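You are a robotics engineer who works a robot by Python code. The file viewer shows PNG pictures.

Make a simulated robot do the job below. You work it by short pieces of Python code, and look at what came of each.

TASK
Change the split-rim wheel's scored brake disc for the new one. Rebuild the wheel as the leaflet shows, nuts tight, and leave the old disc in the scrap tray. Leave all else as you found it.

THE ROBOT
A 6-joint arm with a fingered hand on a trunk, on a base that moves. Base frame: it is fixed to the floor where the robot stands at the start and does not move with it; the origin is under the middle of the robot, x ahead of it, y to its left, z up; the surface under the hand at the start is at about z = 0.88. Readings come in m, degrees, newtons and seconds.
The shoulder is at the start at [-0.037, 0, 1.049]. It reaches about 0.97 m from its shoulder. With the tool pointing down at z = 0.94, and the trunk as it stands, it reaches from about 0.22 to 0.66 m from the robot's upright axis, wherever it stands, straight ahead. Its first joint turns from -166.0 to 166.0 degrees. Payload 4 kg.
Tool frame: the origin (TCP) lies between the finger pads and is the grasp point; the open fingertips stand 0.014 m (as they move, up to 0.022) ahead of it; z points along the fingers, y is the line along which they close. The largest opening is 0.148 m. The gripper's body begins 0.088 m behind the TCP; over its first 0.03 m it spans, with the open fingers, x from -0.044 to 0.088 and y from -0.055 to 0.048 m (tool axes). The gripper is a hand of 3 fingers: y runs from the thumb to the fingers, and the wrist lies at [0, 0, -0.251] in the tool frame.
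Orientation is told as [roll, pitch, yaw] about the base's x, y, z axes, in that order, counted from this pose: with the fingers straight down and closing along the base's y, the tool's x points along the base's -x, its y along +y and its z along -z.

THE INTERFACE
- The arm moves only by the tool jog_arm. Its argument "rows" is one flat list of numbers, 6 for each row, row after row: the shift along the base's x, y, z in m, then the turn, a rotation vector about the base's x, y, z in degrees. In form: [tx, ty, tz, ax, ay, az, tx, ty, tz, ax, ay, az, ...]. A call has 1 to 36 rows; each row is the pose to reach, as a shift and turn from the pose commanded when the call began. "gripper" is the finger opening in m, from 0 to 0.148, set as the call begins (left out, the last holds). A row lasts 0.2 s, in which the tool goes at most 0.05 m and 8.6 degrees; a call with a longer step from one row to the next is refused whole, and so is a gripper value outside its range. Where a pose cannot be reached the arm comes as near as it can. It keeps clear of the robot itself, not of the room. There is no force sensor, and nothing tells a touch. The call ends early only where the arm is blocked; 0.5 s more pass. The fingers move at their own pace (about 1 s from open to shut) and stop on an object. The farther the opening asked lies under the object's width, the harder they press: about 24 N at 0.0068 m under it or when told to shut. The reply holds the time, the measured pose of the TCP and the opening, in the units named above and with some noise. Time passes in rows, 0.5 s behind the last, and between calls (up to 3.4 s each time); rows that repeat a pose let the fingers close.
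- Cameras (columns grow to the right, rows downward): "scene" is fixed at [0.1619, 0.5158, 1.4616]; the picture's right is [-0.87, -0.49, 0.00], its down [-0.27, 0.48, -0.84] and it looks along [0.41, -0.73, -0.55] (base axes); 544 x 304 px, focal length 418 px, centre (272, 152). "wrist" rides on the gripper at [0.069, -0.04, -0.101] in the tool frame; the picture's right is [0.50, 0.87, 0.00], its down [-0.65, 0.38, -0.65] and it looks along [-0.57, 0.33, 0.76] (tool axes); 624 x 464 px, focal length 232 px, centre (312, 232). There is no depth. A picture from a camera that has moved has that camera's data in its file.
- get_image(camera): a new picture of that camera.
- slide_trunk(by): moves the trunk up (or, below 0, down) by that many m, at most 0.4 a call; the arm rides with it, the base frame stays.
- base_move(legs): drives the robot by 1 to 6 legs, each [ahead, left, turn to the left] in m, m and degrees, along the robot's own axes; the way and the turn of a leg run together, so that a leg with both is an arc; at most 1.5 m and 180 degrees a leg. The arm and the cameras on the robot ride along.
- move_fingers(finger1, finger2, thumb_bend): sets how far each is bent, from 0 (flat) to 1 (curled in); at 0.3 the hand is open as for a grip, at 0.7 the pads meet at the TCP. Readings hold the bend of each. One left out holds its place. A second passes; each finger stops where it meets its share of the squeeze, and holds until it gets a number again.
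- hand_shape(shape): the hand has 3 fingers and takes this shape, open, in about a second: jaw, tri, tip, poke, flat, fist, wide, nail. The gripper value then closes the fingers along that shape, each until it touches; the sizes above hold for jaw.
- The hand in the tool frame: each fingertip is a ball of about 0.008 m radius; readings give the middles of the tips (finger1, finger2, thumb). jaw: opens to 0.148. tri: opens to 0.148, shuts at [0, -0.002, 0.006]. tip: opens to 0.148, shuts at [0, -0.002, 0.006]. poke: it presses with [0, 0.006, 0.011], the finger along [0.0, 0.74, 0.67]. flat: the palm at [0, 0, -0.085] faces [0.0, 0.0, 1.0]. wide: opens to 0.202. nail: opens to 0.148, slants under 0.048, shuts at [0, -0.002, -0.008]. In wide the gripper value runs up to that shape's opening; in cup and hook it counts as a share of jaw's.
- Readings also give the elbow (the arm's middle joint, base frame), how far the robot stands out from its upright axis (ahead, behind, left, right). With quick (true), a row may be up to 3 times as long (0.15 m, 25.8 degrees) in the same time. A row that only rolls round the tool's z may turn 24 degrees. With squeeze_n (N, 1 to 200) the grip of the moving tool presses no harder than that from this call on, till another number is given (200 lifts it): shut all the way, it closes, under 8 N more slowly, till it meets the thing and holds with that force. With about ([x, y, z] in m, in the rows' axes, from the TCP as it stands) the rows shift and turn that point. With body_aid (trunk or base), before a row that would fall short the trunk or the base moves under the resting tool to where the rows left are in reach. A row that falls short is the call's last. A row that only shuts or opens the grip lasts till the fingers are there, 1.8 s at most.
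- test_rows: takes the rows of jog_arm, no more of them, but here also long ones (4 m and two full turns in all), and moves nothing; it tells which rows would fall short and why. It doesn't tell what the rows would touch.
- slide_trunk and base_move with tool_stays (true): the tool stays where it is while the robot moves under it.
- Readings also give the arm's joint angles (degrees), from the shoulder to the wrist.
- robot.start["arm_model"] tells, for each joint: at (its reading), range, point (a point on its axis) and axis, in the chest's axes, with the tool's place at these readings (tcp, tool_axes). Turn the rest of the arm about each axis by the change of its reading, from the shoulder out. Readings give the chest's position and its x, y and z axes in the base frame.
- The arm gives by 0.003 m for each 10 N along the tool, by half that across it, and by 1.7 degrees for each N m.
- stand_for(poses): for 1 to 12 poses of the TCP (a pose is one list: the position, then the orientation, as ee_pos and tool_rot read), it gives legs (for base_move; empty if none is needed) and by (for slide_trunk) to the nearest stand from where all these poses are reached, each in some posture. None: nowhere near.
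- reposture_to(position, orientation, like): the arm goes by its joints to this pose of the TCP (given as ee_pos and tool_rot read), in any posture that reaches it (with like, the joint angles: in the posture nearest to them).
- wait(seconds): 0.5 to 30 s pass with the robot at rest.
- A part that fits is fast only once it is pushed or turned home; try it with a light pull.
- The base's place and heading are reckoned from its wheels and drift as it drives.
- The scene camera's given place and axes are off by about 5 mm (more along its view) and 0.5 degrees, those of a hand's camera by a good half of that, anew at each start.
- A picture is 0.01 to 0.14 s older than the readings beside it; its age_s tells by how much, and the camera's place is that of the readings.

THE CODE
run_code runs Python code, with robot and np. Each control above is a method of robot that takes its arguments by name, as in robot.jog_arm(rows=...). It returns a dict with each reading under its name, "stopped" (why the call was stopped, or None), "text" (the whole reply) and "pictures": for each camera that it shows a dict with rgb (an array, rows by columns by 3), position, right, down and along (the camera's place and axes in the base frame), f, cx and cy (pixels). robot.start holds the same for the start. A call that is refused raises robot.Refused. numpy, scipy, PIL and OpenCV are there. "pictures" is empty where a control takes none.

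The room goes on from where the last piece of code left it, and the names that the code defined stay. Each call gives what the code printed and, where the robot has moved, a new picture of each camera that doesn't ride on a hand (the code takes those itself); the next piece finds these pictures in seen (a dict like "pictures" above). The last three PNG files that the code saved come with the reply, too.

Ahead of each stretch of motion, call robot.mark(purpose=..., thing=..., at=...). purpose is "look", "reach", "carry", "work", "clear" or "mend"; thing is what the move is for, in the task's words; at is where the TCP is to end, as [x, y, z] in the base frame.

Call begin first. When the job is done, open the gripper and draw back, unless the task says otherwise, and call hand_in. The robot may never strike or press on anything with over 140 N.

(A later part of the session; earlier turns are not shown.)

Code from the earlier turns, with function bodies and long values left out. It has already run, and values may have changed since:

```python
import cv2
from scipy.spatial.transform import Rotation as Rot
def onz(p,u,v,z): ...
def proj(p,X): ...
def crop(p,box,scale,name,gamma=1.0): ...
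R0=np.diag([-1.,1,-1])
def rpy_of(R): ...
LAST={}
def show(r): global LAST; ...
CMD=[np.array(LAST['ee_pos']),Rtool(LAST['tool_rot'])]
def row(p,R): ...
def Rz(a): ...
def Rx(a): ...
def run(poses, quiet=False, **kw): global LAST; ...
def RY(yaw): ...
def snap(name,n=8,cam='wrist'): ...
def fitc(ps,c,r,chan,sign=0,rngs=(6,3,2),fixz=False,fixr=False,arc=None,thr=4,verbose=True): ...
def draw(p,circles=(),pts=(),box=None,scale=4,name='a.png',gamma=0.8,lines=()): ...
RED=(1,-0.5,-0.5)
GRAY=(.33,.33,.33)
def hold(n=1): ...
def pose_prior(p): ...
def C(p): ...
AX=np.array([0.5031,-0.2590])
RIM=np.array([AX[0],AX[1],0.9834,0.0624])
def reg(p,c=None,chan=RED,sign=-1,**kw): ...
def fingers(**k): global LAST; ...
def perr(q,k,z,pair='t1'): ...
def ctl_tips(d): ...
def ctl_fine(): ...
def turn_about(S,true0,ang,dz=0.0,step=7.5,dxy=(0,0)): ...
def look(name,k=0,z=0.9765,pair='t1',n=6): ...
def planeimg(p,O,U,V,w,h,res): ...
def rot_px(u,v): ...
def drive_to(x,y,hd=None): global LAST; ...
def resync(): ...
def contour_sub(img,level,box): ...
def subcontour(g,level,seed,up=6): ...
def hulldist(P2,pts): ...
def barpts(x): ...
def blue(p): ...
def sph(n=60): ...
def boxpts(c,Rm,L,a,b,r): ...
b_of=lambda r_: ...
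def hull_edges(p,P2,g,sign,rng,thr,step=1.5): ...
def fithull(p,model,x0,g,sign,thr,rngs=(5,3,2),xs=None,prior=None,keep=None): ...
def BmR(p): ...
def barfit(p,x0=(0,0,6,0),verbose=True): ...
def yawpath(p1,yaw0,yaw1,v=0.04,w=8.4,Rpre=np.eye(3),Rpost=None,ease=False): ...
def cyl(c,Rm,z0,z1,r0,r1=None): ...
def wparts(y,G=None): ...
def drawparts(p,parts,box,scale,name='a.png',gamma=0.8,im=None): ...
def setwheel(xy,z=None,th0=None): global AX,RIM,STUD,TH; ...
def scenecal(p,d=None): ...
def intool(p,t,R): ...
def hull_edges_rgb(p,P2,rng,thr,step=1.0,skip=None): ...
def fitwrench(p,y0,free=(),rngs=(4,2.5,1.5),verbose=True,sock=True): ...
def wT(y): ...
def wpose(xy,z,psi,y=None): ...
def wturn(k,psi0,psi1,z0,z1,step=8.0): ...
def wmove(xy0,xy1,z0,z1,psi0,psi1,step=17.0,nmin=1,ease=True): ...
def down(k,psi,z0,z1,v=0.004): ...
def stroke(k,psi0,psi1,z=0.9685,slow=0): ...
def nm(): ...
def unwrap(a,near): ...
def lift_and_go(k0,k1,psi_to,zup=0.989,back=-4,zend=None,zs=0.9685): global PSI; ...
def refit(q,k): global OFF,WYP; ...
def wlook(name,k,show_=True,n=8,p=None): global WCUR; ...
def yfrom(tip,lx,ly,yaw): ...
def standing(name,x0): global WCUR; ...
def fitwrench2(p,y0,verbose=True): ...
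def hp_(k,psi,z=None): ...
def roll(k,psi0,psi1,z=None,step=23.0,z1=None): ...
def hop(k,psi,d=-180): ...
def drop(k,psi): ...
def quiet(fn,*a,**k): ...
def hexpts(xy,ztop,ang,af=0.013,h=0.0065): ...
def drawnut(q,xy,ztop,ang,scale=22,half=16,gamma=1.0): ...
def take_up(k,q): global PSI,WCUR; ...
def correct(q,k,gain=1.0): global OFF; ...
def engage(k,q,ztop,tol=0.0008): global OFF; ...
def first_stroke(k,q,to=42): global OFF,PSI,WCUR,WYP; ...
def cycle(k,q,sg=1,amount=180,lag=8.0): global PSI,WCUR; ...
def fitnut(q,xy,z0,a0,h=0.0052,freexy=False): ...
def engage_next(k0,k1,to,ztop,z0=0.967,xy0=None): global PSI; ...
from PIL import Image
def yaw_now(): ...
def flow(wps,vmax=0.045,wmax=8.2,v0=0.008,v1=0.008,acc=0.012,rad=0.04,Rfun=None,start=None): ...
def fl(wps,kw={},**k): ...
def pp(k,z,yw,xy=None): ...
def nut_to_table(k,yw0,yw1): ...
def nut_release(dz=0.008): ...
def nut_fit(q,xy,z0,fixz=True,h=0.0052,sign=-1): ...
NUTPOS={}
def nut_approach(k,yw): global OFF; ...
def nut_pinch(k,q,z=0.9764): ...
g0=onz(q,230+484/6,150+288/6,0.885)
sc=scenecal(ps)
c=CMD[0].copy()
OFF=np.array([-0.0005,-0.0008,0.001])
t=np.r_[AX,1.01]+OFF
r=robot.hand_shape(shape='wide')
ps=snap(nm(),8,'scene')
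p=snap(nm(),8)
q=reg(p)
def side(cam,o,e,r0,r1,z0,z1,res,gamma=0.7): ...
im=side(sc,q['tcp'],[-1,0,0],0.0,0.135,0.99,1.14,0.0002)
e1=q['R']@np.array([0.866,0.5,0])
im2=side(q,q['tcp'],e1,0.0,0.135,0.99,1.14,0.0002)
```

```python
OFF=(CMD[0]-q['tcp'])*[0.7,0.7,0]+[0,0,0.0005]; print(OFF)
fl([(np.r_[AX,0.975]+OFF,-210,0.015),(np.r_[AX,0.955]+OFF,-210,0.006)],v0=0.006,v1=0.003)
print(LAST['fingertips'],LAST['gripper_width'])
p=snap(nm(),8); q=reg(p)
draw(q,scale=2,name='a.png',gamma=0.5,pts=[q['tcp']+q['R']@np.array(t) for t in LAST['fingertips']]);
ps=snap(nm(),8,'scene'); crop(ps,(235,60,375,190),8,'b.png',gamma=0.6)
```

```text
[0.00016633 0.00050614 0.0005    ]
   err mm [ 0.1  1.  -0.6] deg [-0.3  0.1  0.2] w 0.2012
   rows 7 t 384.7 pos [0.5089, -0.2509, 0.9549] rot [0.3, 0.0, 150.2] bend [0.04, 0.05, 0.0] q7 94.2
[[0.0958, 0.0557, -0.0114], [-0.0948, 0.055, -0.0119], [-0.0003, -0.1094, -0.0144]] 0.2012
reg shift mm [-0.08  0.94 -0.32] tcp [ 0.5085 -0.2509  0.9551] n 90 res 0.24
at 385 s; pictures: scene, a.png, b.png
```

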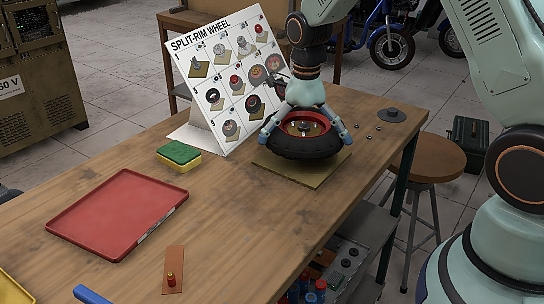

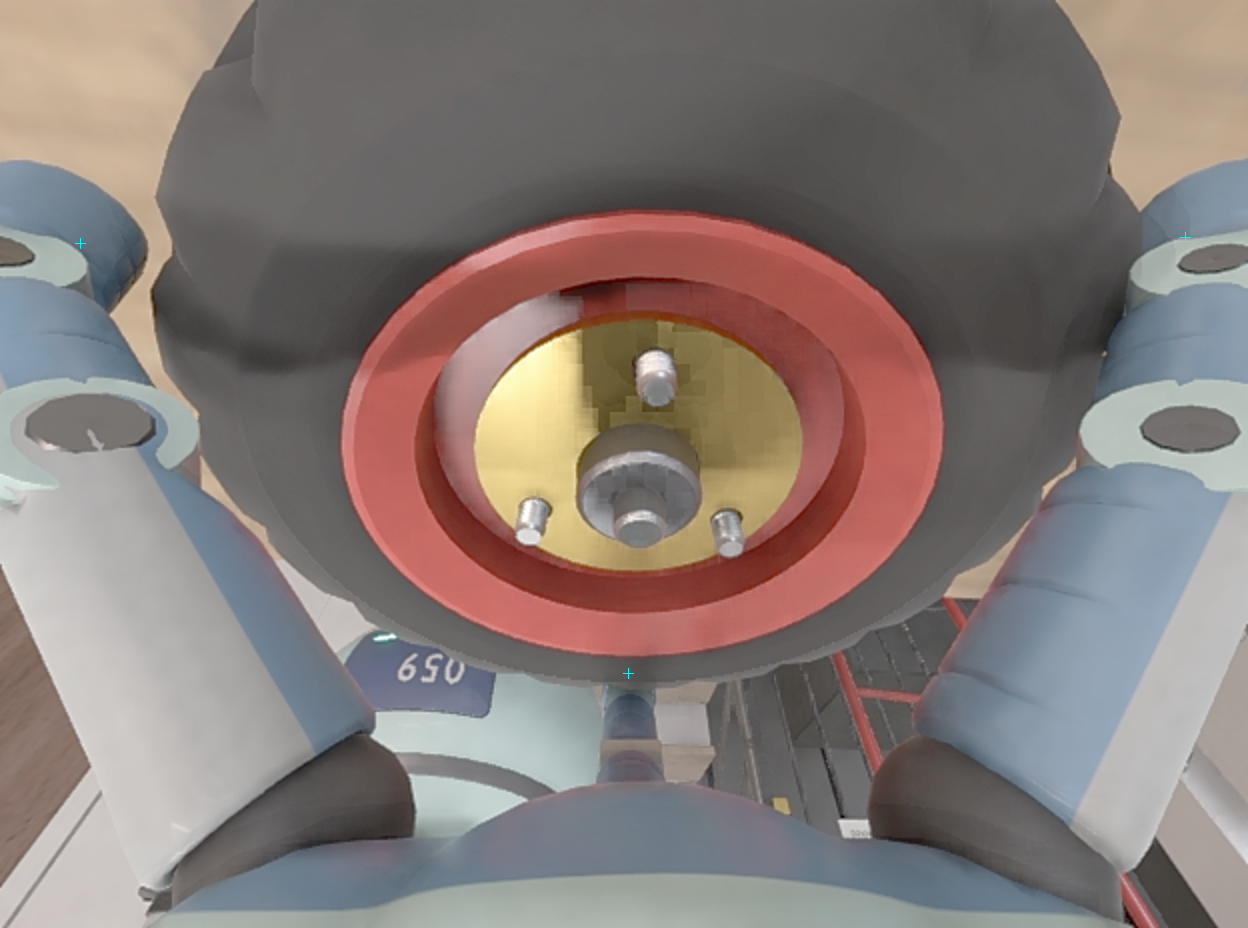

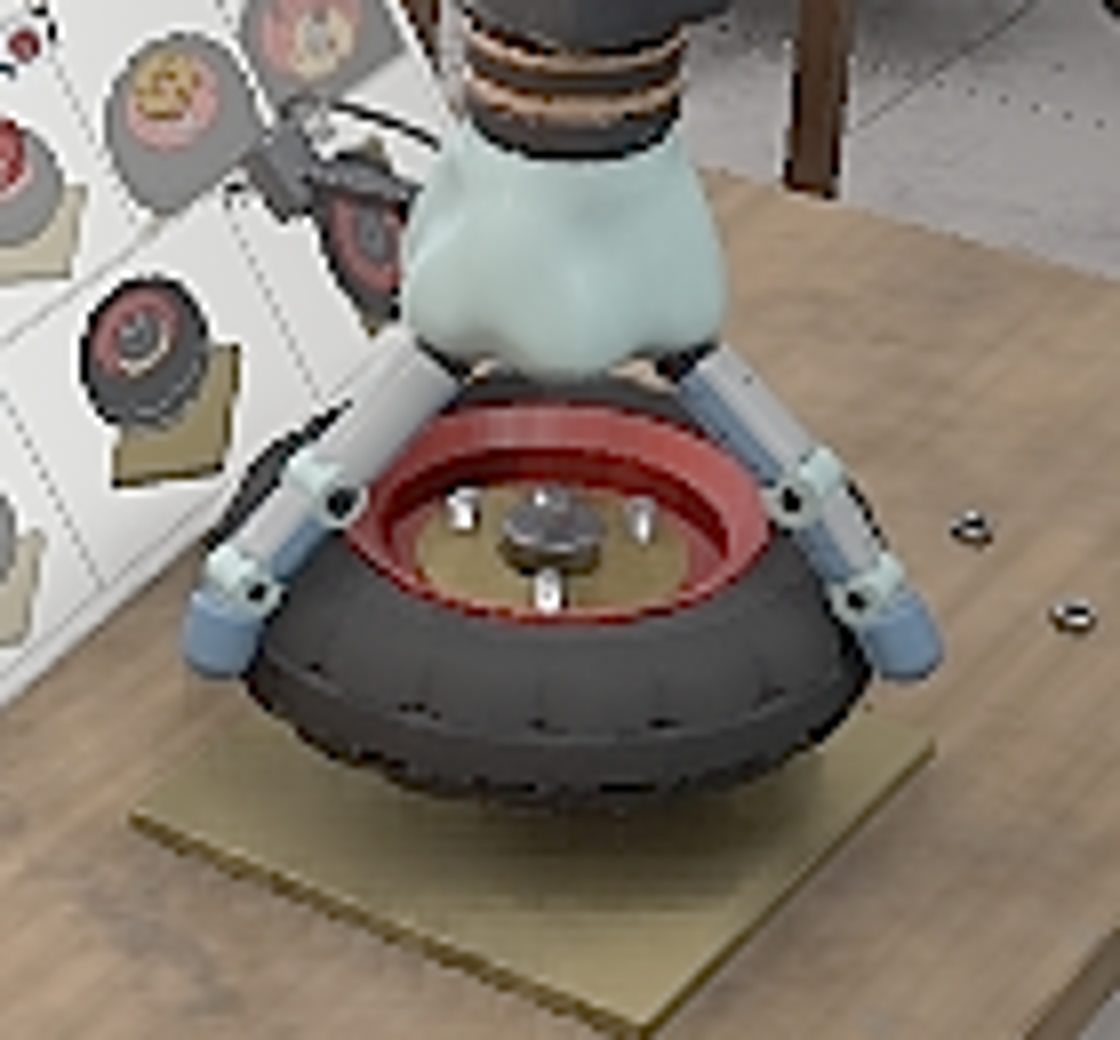

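```python
OFF=OFF+[0,-0.0017,0]
t=np.r_[AX,0.955]+OFF
run([(t,RY(-210))],quiet=True)
run(hold(1),gripper=0.17)
print(LAST['fingertips'],LAST['gripper_width'])
q0=reg(snap(nm(),6))
robot.mark(purpose='carry',thing='tyre',at=[0.505,-0.015,0.897])
run([(t+[0,0,0.002],RY(-210)),(t+[0,0,0.005],RY(-210)),(t+[0,0,0.008],RY(-210))])
print(LAST['fingertips'],LAST['gripper_width'])
p=snap(nm(),8); q=C(p); x,_=fitc([q],RIM[:3]+[0,0,0.004],0.0624,RED,-1,fixr=True,rngs=(10,4,2))
draw(q,scale=2,name='a.png',gamma=0.6);
```

```text
err mm [ 0.3  1.  -0.5] deg [-0.3  0.1  0.2] w 0.2012
t 386.0 stopped None pos [0.5086, -0.2525, 0.9572] rot [0.2, 0.1, 150.3] w 0.1957 bend [0.08, 0.08, 0.02]
   q [23.8, 27.3, 0.0, 107.1, 3.2, 40.3, 94.1] base [0.0755, -0.0615, 0.4] trunk [-0.299, 0.018] out [0.539, 0.26, 0.352, 0.3]
   err mm [-0.2  1.1  1.7] deg [-0.2  0.   0.3] w 0.1957
[[0.093, 0.0527, -0.0104], [-0.0913, 0.0543, -0.0104], [0.0004, -0.1063, -0.0112]] 0.1957
reg shift mm [-0.55  0.81 -1.37] tcp [ 0.508  -0.2526  0.9559] n 90 res 0.17
t 387.1 stopped None pos [0.5101, -0.2539, 0.963] rot [0.1, 0.1, 150.3] w 0.1942 bend [0.11, 0.1, 0.04]
   q [23.9, 26.6, 0.0, 106.9, 3.2, 41.2, 93.9] base [0.0755, -0.0615, 0.4] trunk [-0.299, 0.018] out [0.54, 0.26, 0.352, 0.298]
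   err mm [ 1.3 -0.3 -0.5] deg [-0.1 -0.   0.3] w 0.1942
[[0.0902, 0.0525, -0.0072], [-0.0906, 0.0519, -0.0077], [-0.0001, -0.1042, -0.0092]] 0.1942
circle [ 0.5096 -0.2529  0.9832  0.0624] n [90] med res px 0.21
at 387 s; pictures: scene, a.png
```

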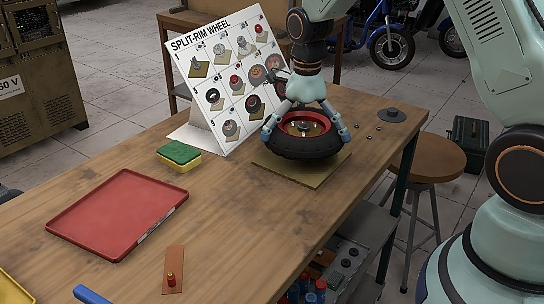

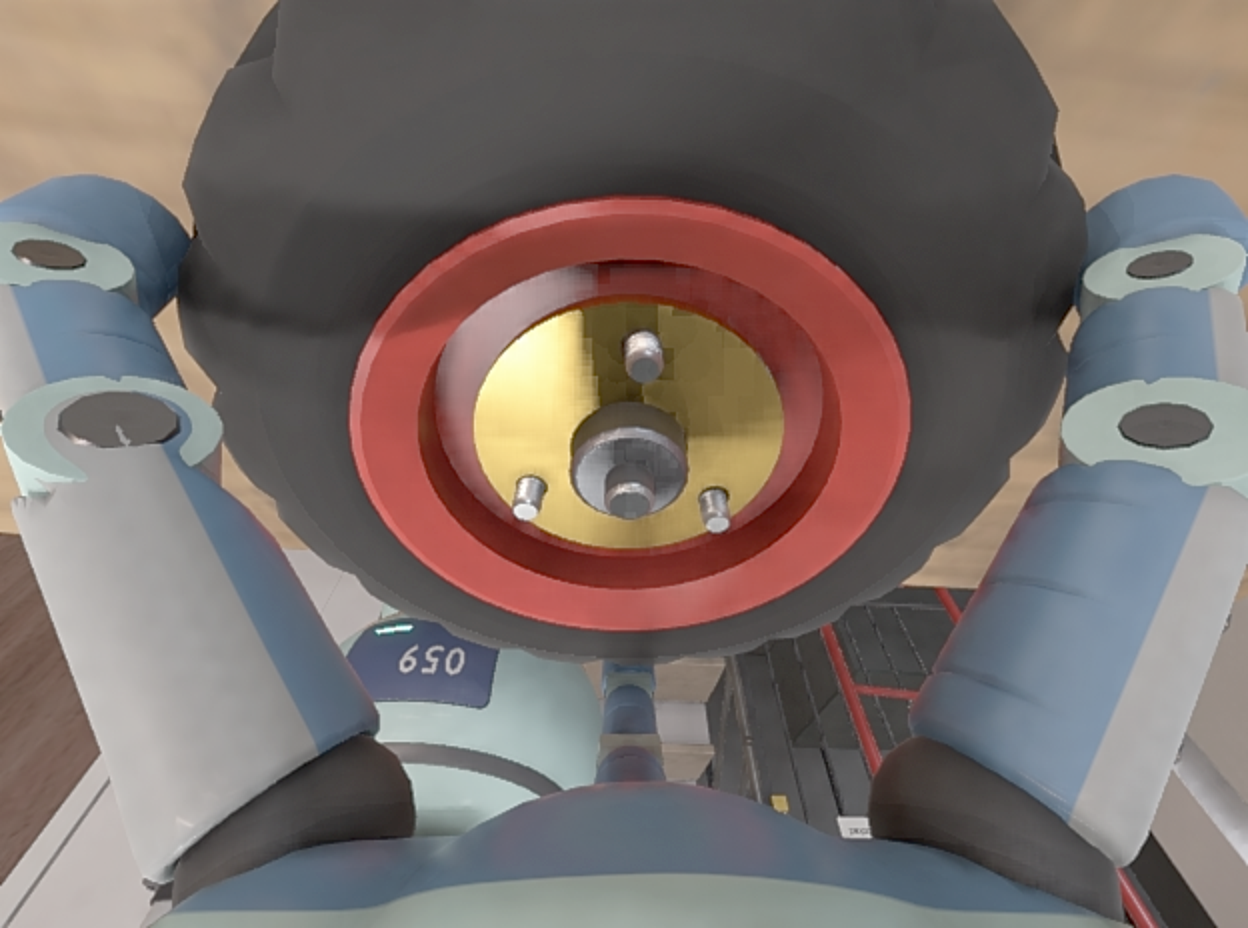

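```python
run([(t+[0,0,0.010],RY(-210)),(t+[0,0,0.013],RY(-210))])
print(LAST['fingertips'],LAST['gripper_width'])
p=snap(nm(),8); q=C(p); x,_=fitc([q],RIM[:3]+[0,0,0.002],0.0624,RED,-1,fixr=True,rngs=(10,4,2)); print(pose_prior(p)[0])
draw(q,scale=2,name='a.png',gamma=0.6);
```

```text
t 387.8 stopped None pos [0.5086, -0.2525, 0.9694] rot [0.1, 0.1, 150.3] w 0.1917 bend [0.13, 0.13, 0.06]
   q [24.0, 26.1, 0.0, 106.8, 3.2, 41.9, 93.9] base [0.0755, -0.0615, 0.4] trunk [-0.299, 0.018] out [0.539, 0.26, 0.352, 0.296]
   err mm [-0.2  1.1  0.9] deg [-0.1 -0.   0.3] w 0.1917
[[0.0883, 0.0516, -0.0058], [-0.0884, 0.0523, -0.0058], [0.0001, -0.1019, -0.0085]] 0.1917
circle [ 0.5089 -0.2524  0.9834  0.0624] n [90] med res px 0.18
[ 0.50815036 -0.25362144  0.96861935]
at 388 s; pictures: scene, a.png
```

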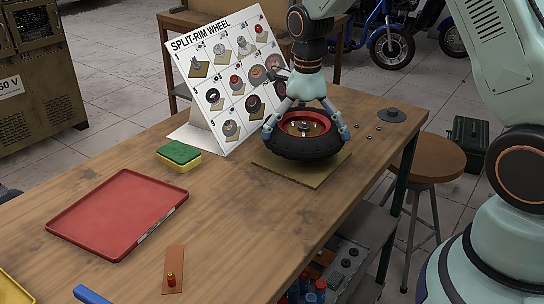

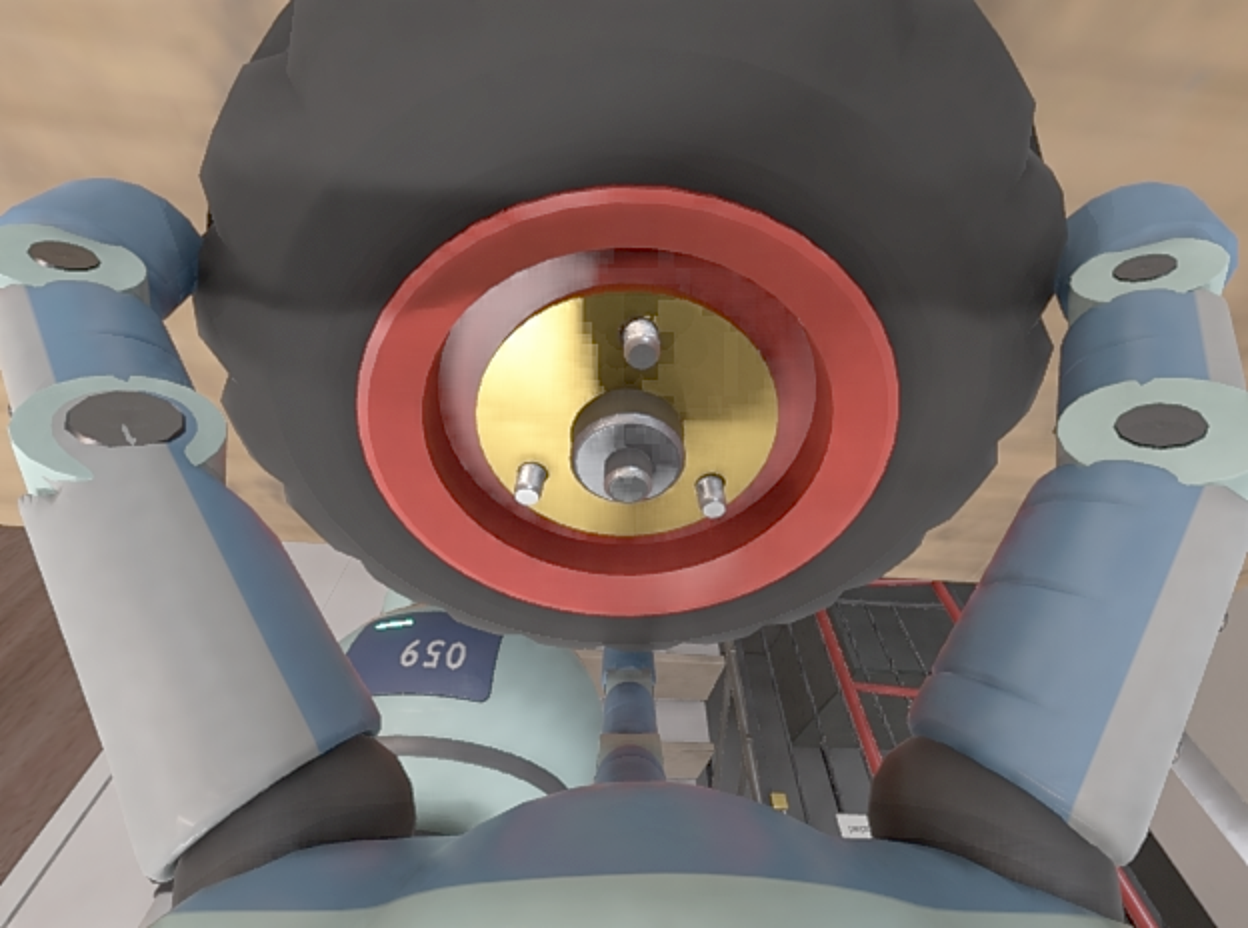

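```python
robot.mark(purpose='mend',thing='tyre',at=[float(v) for v in t])
run([(t+[0,0,0.012],RY(-210)),(t+[0,0,0.008],RY(-210)),(t+[0,0,0.003],RY(-210)),(t+[0,0,-0.001],RY(-210))],gripper=0.202)
print(LAST['fingertips'])
q0=reg(snap(nm(),6))
fingers(finger1=0.3,finger2=0.3,thumb_bend=0.3)
p=snap(nm(),6); q=reg(p)
draw(q,scale=2,name='a.png',gamma=0.6);
ps=snap(nm(),8,'scene'); crop(ps,(235,60,375,190),8,'b.png',gamma=0.6)
```

```text
t 389.1 stopped None pos [0.5085, -0.2539, 0.9542] rot [0.1, 0.0, 150.3] w 0.1991 bend [0.05, 0.05, 0.0]
   q [23.9, 27.5, 0.0, 107.1, 3.2, 40.1, 93.9] base [0.0755, -0.0615, 0.4] trunk [-0.299, 0.018] out [0.539, 0.26, 0.352, 0.304]
   err mm [-0.3 -0.3 -0.3] deg [-0.1  0.   0.3] w 0.1991
[[0.0943, 0.0548, -0.0117], [-0.0952, 0.0547, -0.0114], [-0.0003, -0.1079, -0.0135]]
reg shift mm [ 0.05  0.67 -0.08] tcp [ 0.5081 -0.2536  0.9545] n 90 res 0.26
  fingers None [0.08, 0.07, 0.18] [[90.9, 54.3, -8.8], [-92.3, 54.6, -9.8], [0.2, -103.6, -5.4]] [0.5103, -0.2519, 0.959]
reg shift mm [ 0.16  1.8  -0.91] tcp [ 0.5095 -0.2505  0.9579] n 90 res 0.55
at 390 s; pictures: scene, a.png, b.png
```

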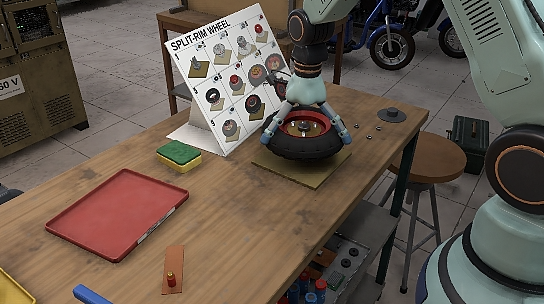

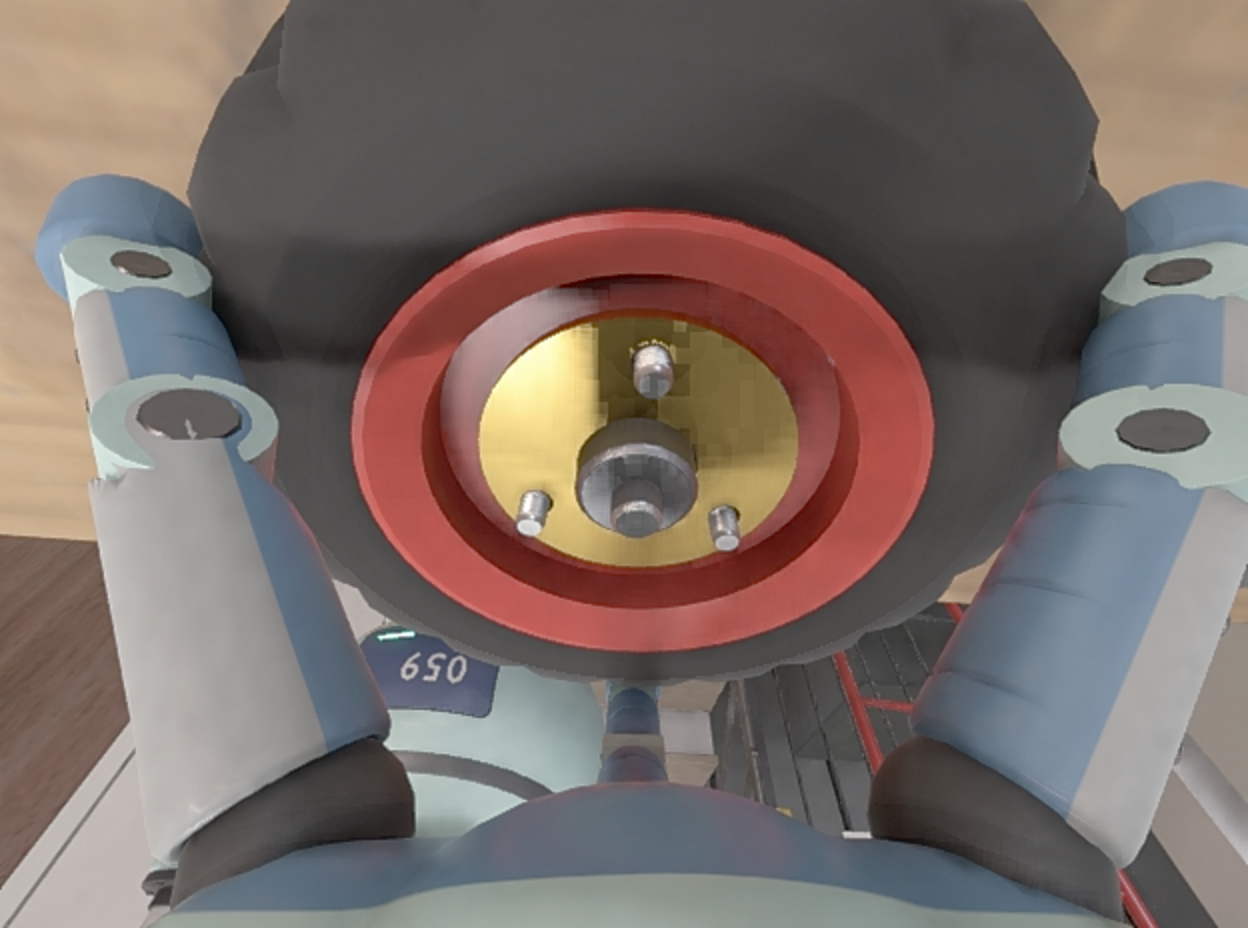

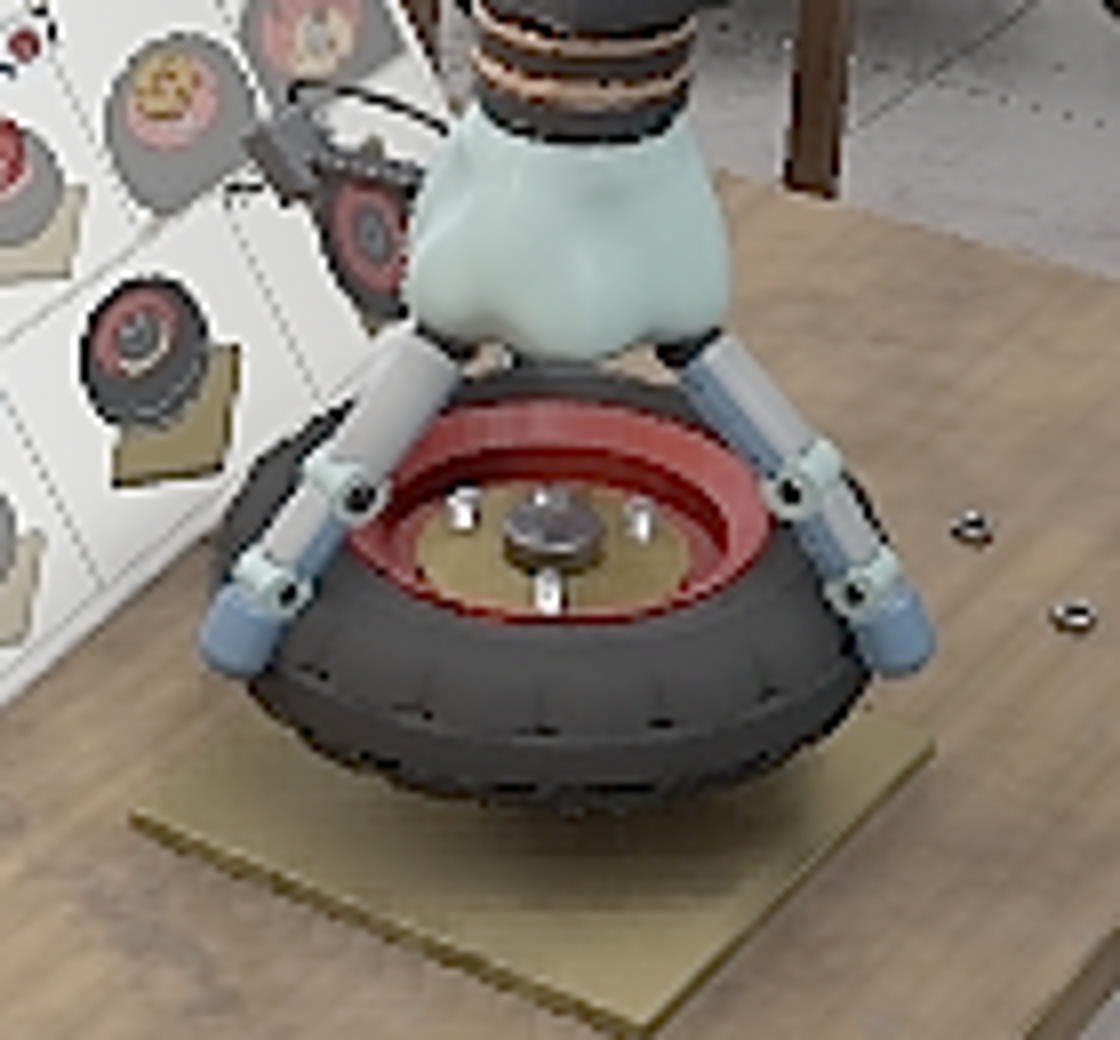

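```python
robot.mark(purpose='carry',thing='tyre',at=[0.505,-0.015,0.897])
run([(t+[0,0,0.003],RY(-210)),(t+[0,0,0.007],RY(-210)),(t+[0,0,0.011],RY(-210))])
print(LAST['fingertips'],LAST['gripper_width'])
p=snap(nm(),8); q=C(p); x,_=fitc([q],RIM[:3]+[0,0,0.002],0.0624,RED,-1,fixr=True,rngs=(10,4,2)); print(pose_prior(p)[0],CMD[0])
draw(q,scale=2,name='a.png',gamma=0.6);
```

```text
t 391.3 stopped None pos [0.5098, -0.25, 0.9659] rot [0.0, 0.1, 150.3] w 0.1624 bend [0.11, 0.1, 0.22]
   q [23.8, 26.3, 0.0, 106.8, 3.5, 41.5, 93.9] base [0.0756, -0.0614, 0.4] trunk [-0.299, 0.018] out [0.541, 0.26, 0.354, 0.296]
   err mm [ 1.   3.6 -0.6] deg [-0.  -0.1  0.3] w 0.1624
[[0.0894, 0.053, -0.0074], [-0.0903, 0.0532, -0.0068], [0.0001, -0.0997, -0.0029]] 0.1624
circle [ 0.5081 -0.2531  0.9837  0.0624] n [90] med res px 0.22
[ 0.50962306 -0.25048424  0.9658406 ] [ 0.50875417 -0.25357584  0.9665    ]
at 391 s; pictures: scene, a.png
```

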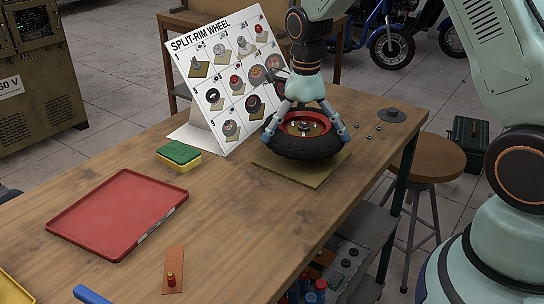

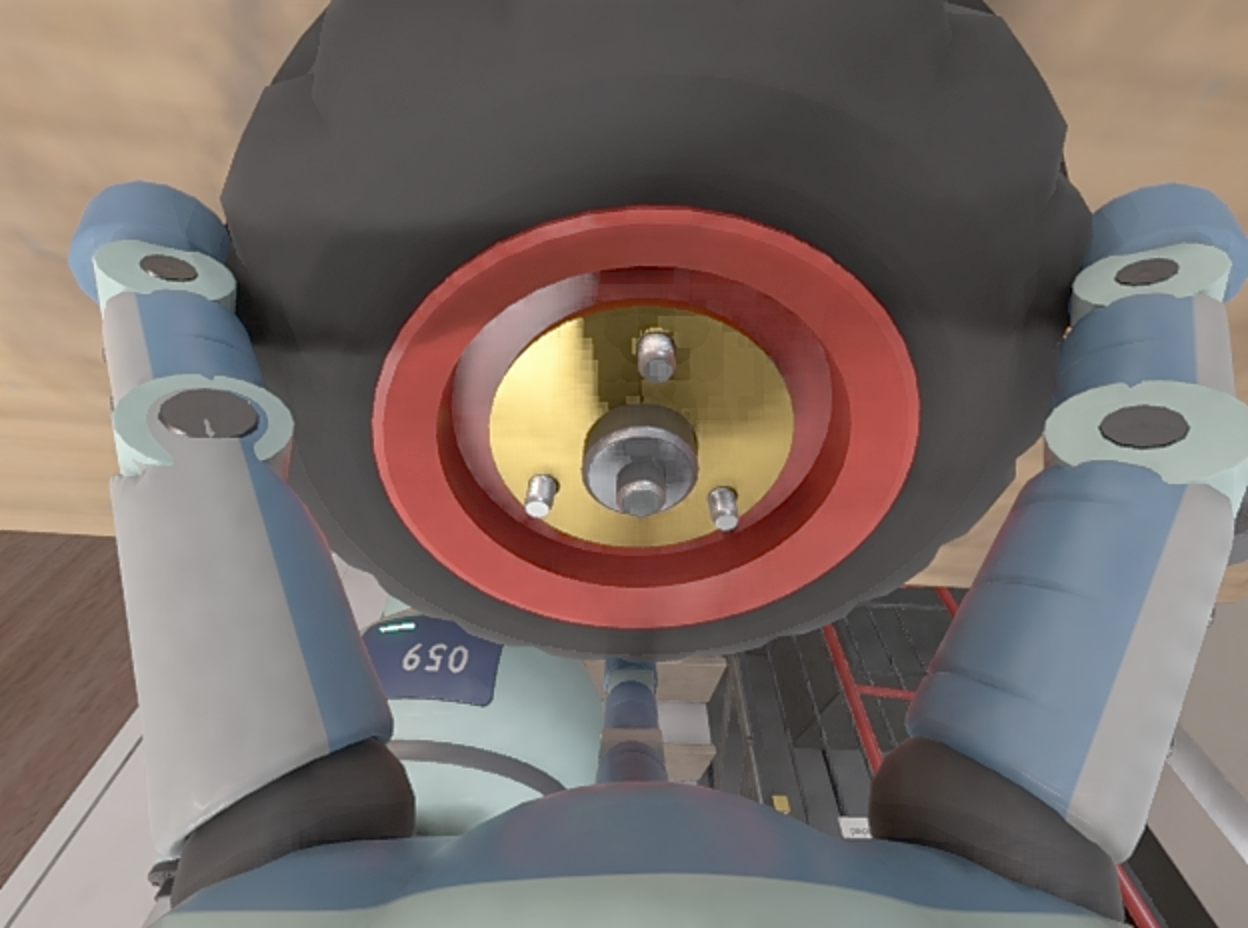

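```python
GU=55.4; BETA=20.0; RT=0.0293; RF=0.0537
def gpose(xy,dz=0.0,u=GU,tilt=0.0,du=0.0,off=None):
    """hand pose for the grip across the ring; wheel centre xy, lifted by dz; tilt raises the far side (turn about the grip)"""
    Rw=Rz(u-90); R=Rw@Rx(-BETA)@R0
    T=np.array([xy[0],xy[1],0])+Rw@np.array([0,0.0425+du,0.9757+dz])
    t=T-R@np.array([0,-RT,0.006])
    Rt=Rw@Rx(-tilt)@Rw.T
    return t+(OFF if off is None else off),Rt@R
OFF=np.array([0.0,-0.001,0.0005])
tg,Rg=gpose(AX)
for tip in ([0,-RT,0.006],[0.866*RF,RF/2,0.006],[-0.866*RF,RF/2,0.006]):
    w=tg-OFF+Rg@tip; print(np.round([np.hypot(*(w[:2]-AX)),np.degrees(np.arctan2(*(w[:2]-AX)[::-1])),w[2]],4))
print(tg,rpy_of(Rg))
c=CMD[0].copy(); tp=tg+[0,0,0.04]
up=[(c+[0,0,d],RY(-210)) for d in (0.004,0.014,0.03,0.045)]
n=12; w=np.sin(np.linspace(0.35,np.pi-0.35,n)); f=np.cumsum(w)/w.sum(); c2=c+[0,0,0.045]
mv=[(c2+(tp-c2)*a+[0,0,0.03*np.sin(np.pi*a)],Rz(-210+(GU-90+210)*a)@Rx(-BETA*a**2)@R0) for a in f]
print([round(float(np.degrees(Rot.from_matrix(mv[i+1][1]@mv[i][1].T).magnitude())),1) for i in range(n-1)])
rows=[]
for p_,R_ in up+mv+[(tg,Rg)]: rows+=row(p_,R_)
print(robot.test_rows(rows=[float(x) for x in rows])['text'])
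```

```text
[ 0.0425 55.4     0.9757]
[ 0.106  81.4199  0.9565]
[ 0.106  29.3801  0.9565]
[ 0.54952093 -0.1940461   0.97181697] [-20.    0.  -34.6]
[10.8, 14.3, 17.0, 19.0, 20.0, 20.0, 19.1, 17.3, 14.5, 11.1, 7.0]
every row is in reach
fingertips at the last pose, as now bent (base frame): [[0.506, -0.1, 0.96], [0.653, -0.202, 0.96], [0.497, -0.27, 1.009]]
at 391 s; pictures: scene
```

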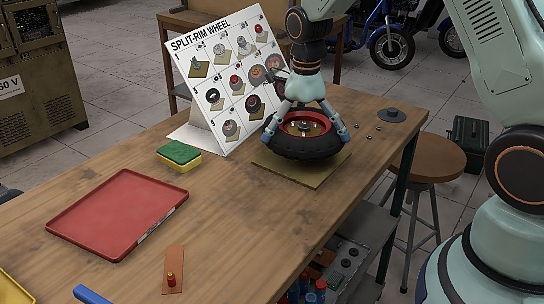

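```python
robot.mark(purpose='reach',thing='tyre',at=[float(v) for v in tg])
quiet(run,up,gripper=0.202)
run(mv,gripper=0.112,quick=True)
fingers(finger1=b_of(RF+0.010),finger2=b_of(RF+0.010),thumb_bend=b_of(RT+0.007))
p=snap(nm(),8); q=reg(p); print(CMD[0]-q['tcp'])
draw(q,scale=2,name='a.png',gamma=0.6,pts=[q['tcp']+q['R']@np.array(t) for t in LAST['fingertips']]);
ps=snap(nm(),8,'scene'); crop(ps,(225,50,365,180),8,'b.png',gamma=0.6)
```

```text
t 395.3 stopped None pos [0.5499, -0.1946, 1.0123] rot [-20.1, 0.4, -34.4] w 0.1085 bend [0.4, 0.4, 0.41]
   q [7.2, 29.6, 0.0, 93.5, -19.1, 62.3, -51.9] base [0.0755, -0.0615, 0.4] trunk [-0.299, 0.018] out [0.57, 0.26, 0.352, 0.26]
   err mm [ 0.4 -0.6  0.5] deg [0.1 0.4 0.2] w 0.1085
  fingers None [0.39, 0.39, 0.54] [[55.4, 31.9, 5.1], [-55.5, 31.3, 5.9], [-0.3, -37.6, 5.8]] [0.55, -0.1948, 1.0122]
reg shift mm [ 0.71  1.11 -0.29] tcp [ 0.5503 -0.1934  1.0117] n 71 res 0.13
[-0.00082144 -0.00065128  0.00012869]
at 396 s; pictures: scene, a.png, b.png
```

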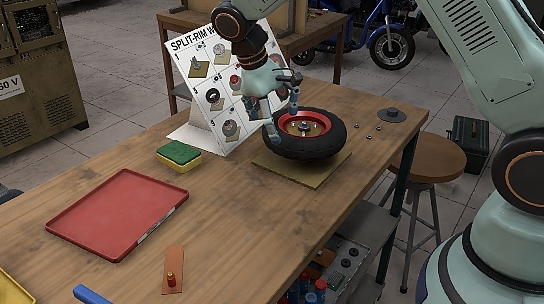

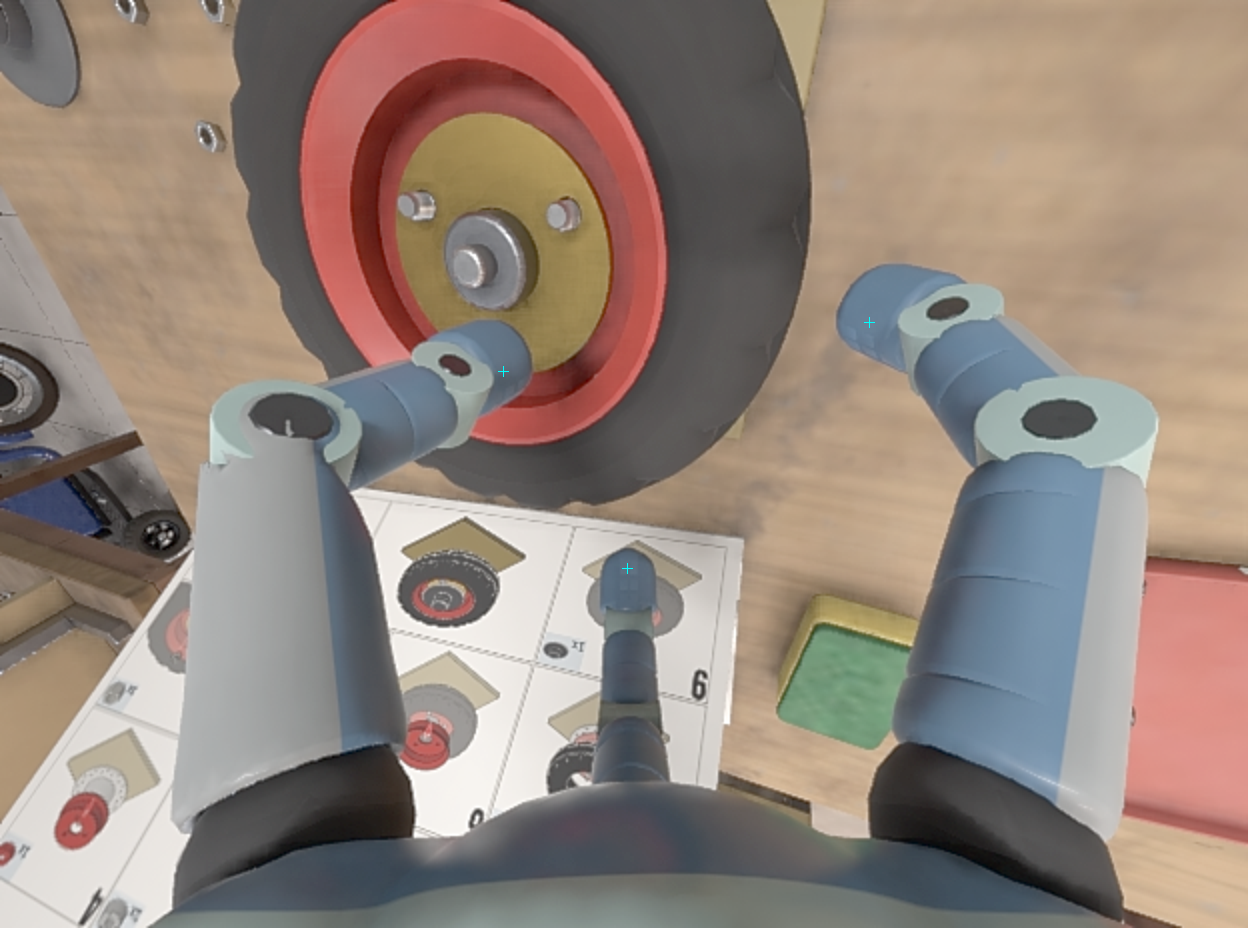

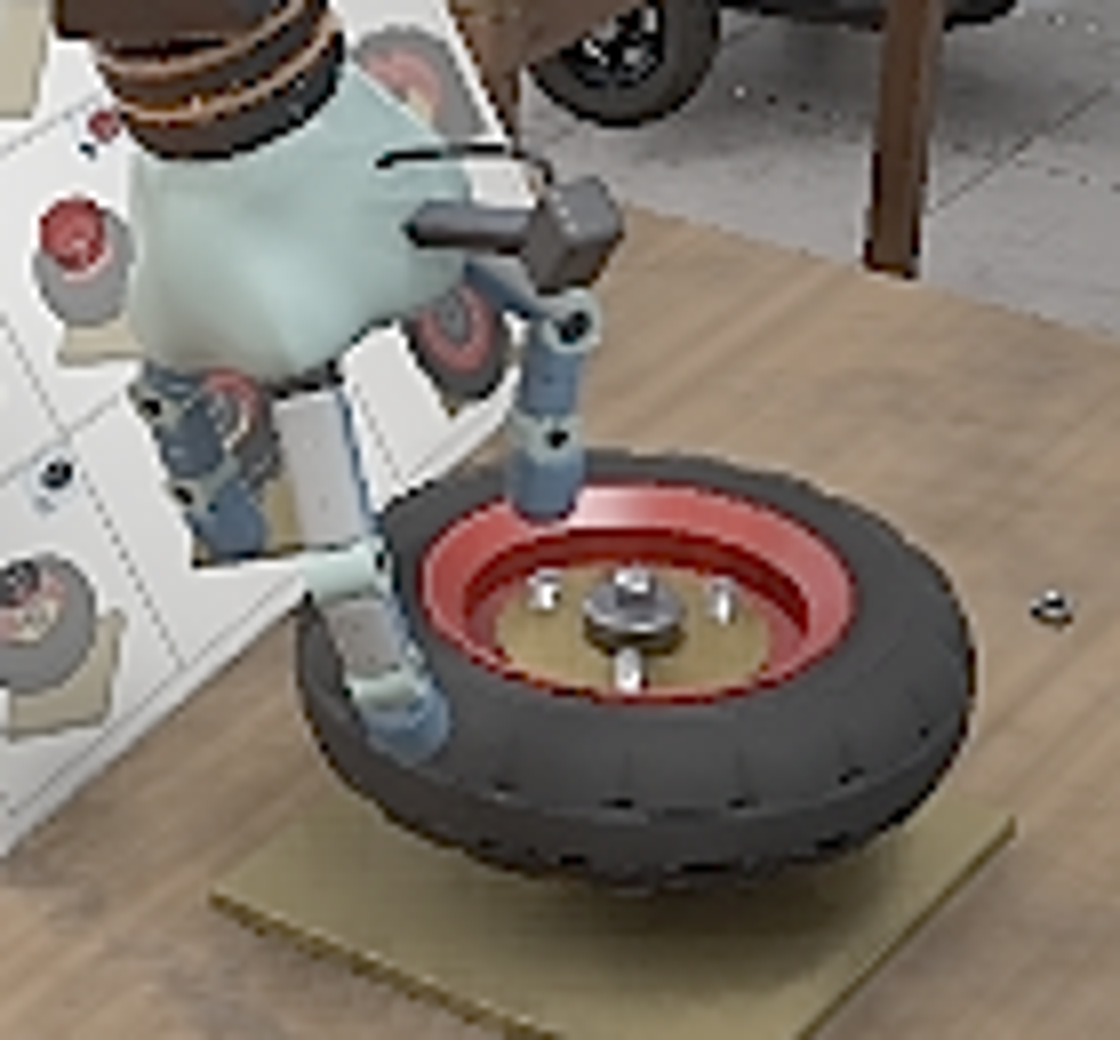

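```python
def tips_wheel(q,ax=None):
    ax=AX if ax is None else ax
    for n_,tip in zip(('f1','f2','th'),LAST['fingertips']):
        w=q['tcp']+q['R']@np.array(tip); print('   ',n_,'r %.4f ang %.1f z %.4f'%(np.hypot(*(w[:2]-ax)),np.degrees(np.arctan2(*(w[:2]-ax)[::-1])),w[2]))
OFF=np.array([-0.0006,-0.0008,0.0007])
run([gpose(AX,dz) for dz in (0.031,0.019,0.010,0.004,0.0)],quiet=True)
p=snap(nm(),8); q=reg(p); print(CMD[0]-q['tcp']); tips_wheel(q)
draw(q,scale=2,name='a.png',gamma=0.6,pts=[q['tcp']+q['R']@np.array(t) for t in LAST['fingertips']]);
ps=snap(nm(),8,'scene'); crop(ps,(225,60,365,190),8,'b.png',gamma=0.6)
```

```text
err mm [ 1.  -0.1 -0.4] deg [0.1 0.3 0.1] w 0.0749
reg shift mm [ 0.28  1.08 -0.63] tcp [ 0.5512 -0.1932  0.9707] n 61 res 0.18
[-0.0022609  -0.00064155  0.00130817]
    f1 r 0.1146 ang 83.6 z 0.9552
    f2 r 0.1153 ang 25.9 z 0.9541
    th r 0.0356 ang 52.4 z 0.9782
at 398 s; pictures: scene, a.png, b.png
```

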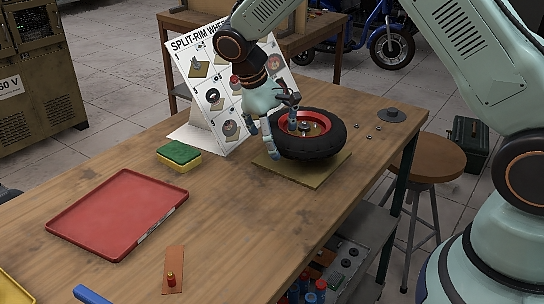

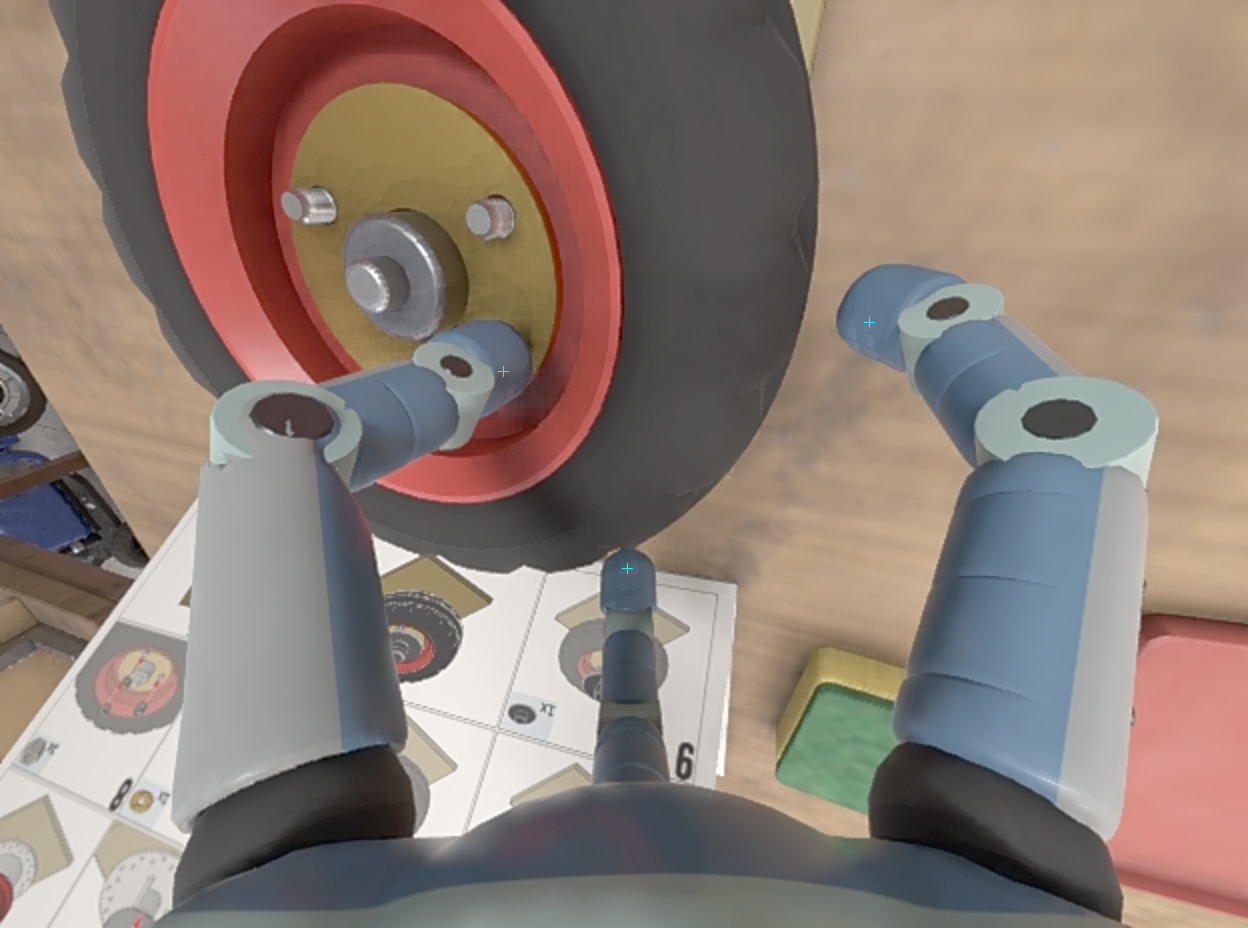

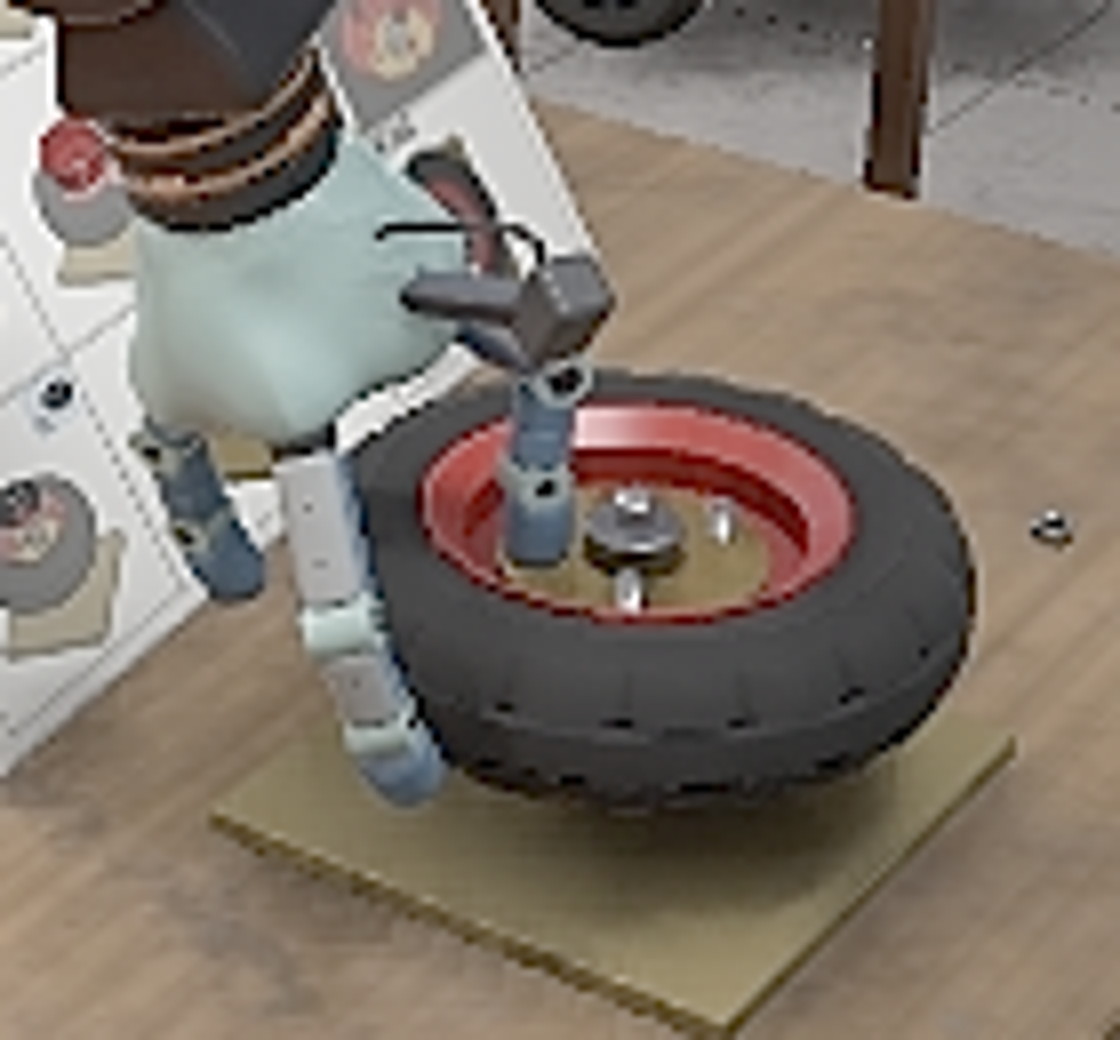

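```python
OFF=np.array([-0.0021,-0.0007,0.001])
run([gpose(AX,0.0,du=-0.001)],quiet=True)
fingers(finger1=b_of(RF-0.008),finger2=b_of(RF-0.008),thumb_bend=b_of(RT-0.007))
p=snap(nm(),8); q=reg(p); print('cmd-true-OFF',CMD[0]-q['tcp']-OFF); tips_wheel(q)
draw(q,scale=2,name='a.png',gamma=0.6,pts=[q['tcp']+q['R']@np.array(t) for t in LAST['fingertips']]);
```

```text
err mm [ 1.7 -0.5 -0.1] deg [ 0.1  0.2 -0. ] w 0.0749
  fingers None [0.45, 0.45, 0.62] [[46.0, 28.0, 6.0], [-47.4, 28.5, 7.1], [-0.4, -22.7, 7.4]] [0.5469, -0.1959, 0.9732]
reg shift mm [ 1.02  0.86 -0.88] tcp [ 0.5485 -0.1941  0.9723] n 63 res 0.22
cmd-true-OFF [ 0.00045396  0.00024887 -0.0010173 ]
    f1 r 0.1055 ang 81.4 z 0.9572
    f2 r 0.1060 ang 29.0 z 0.9557
    th r 0.0468 ang 55.2 z 0.9732
at 399 s; pictures: scene, a.png
```

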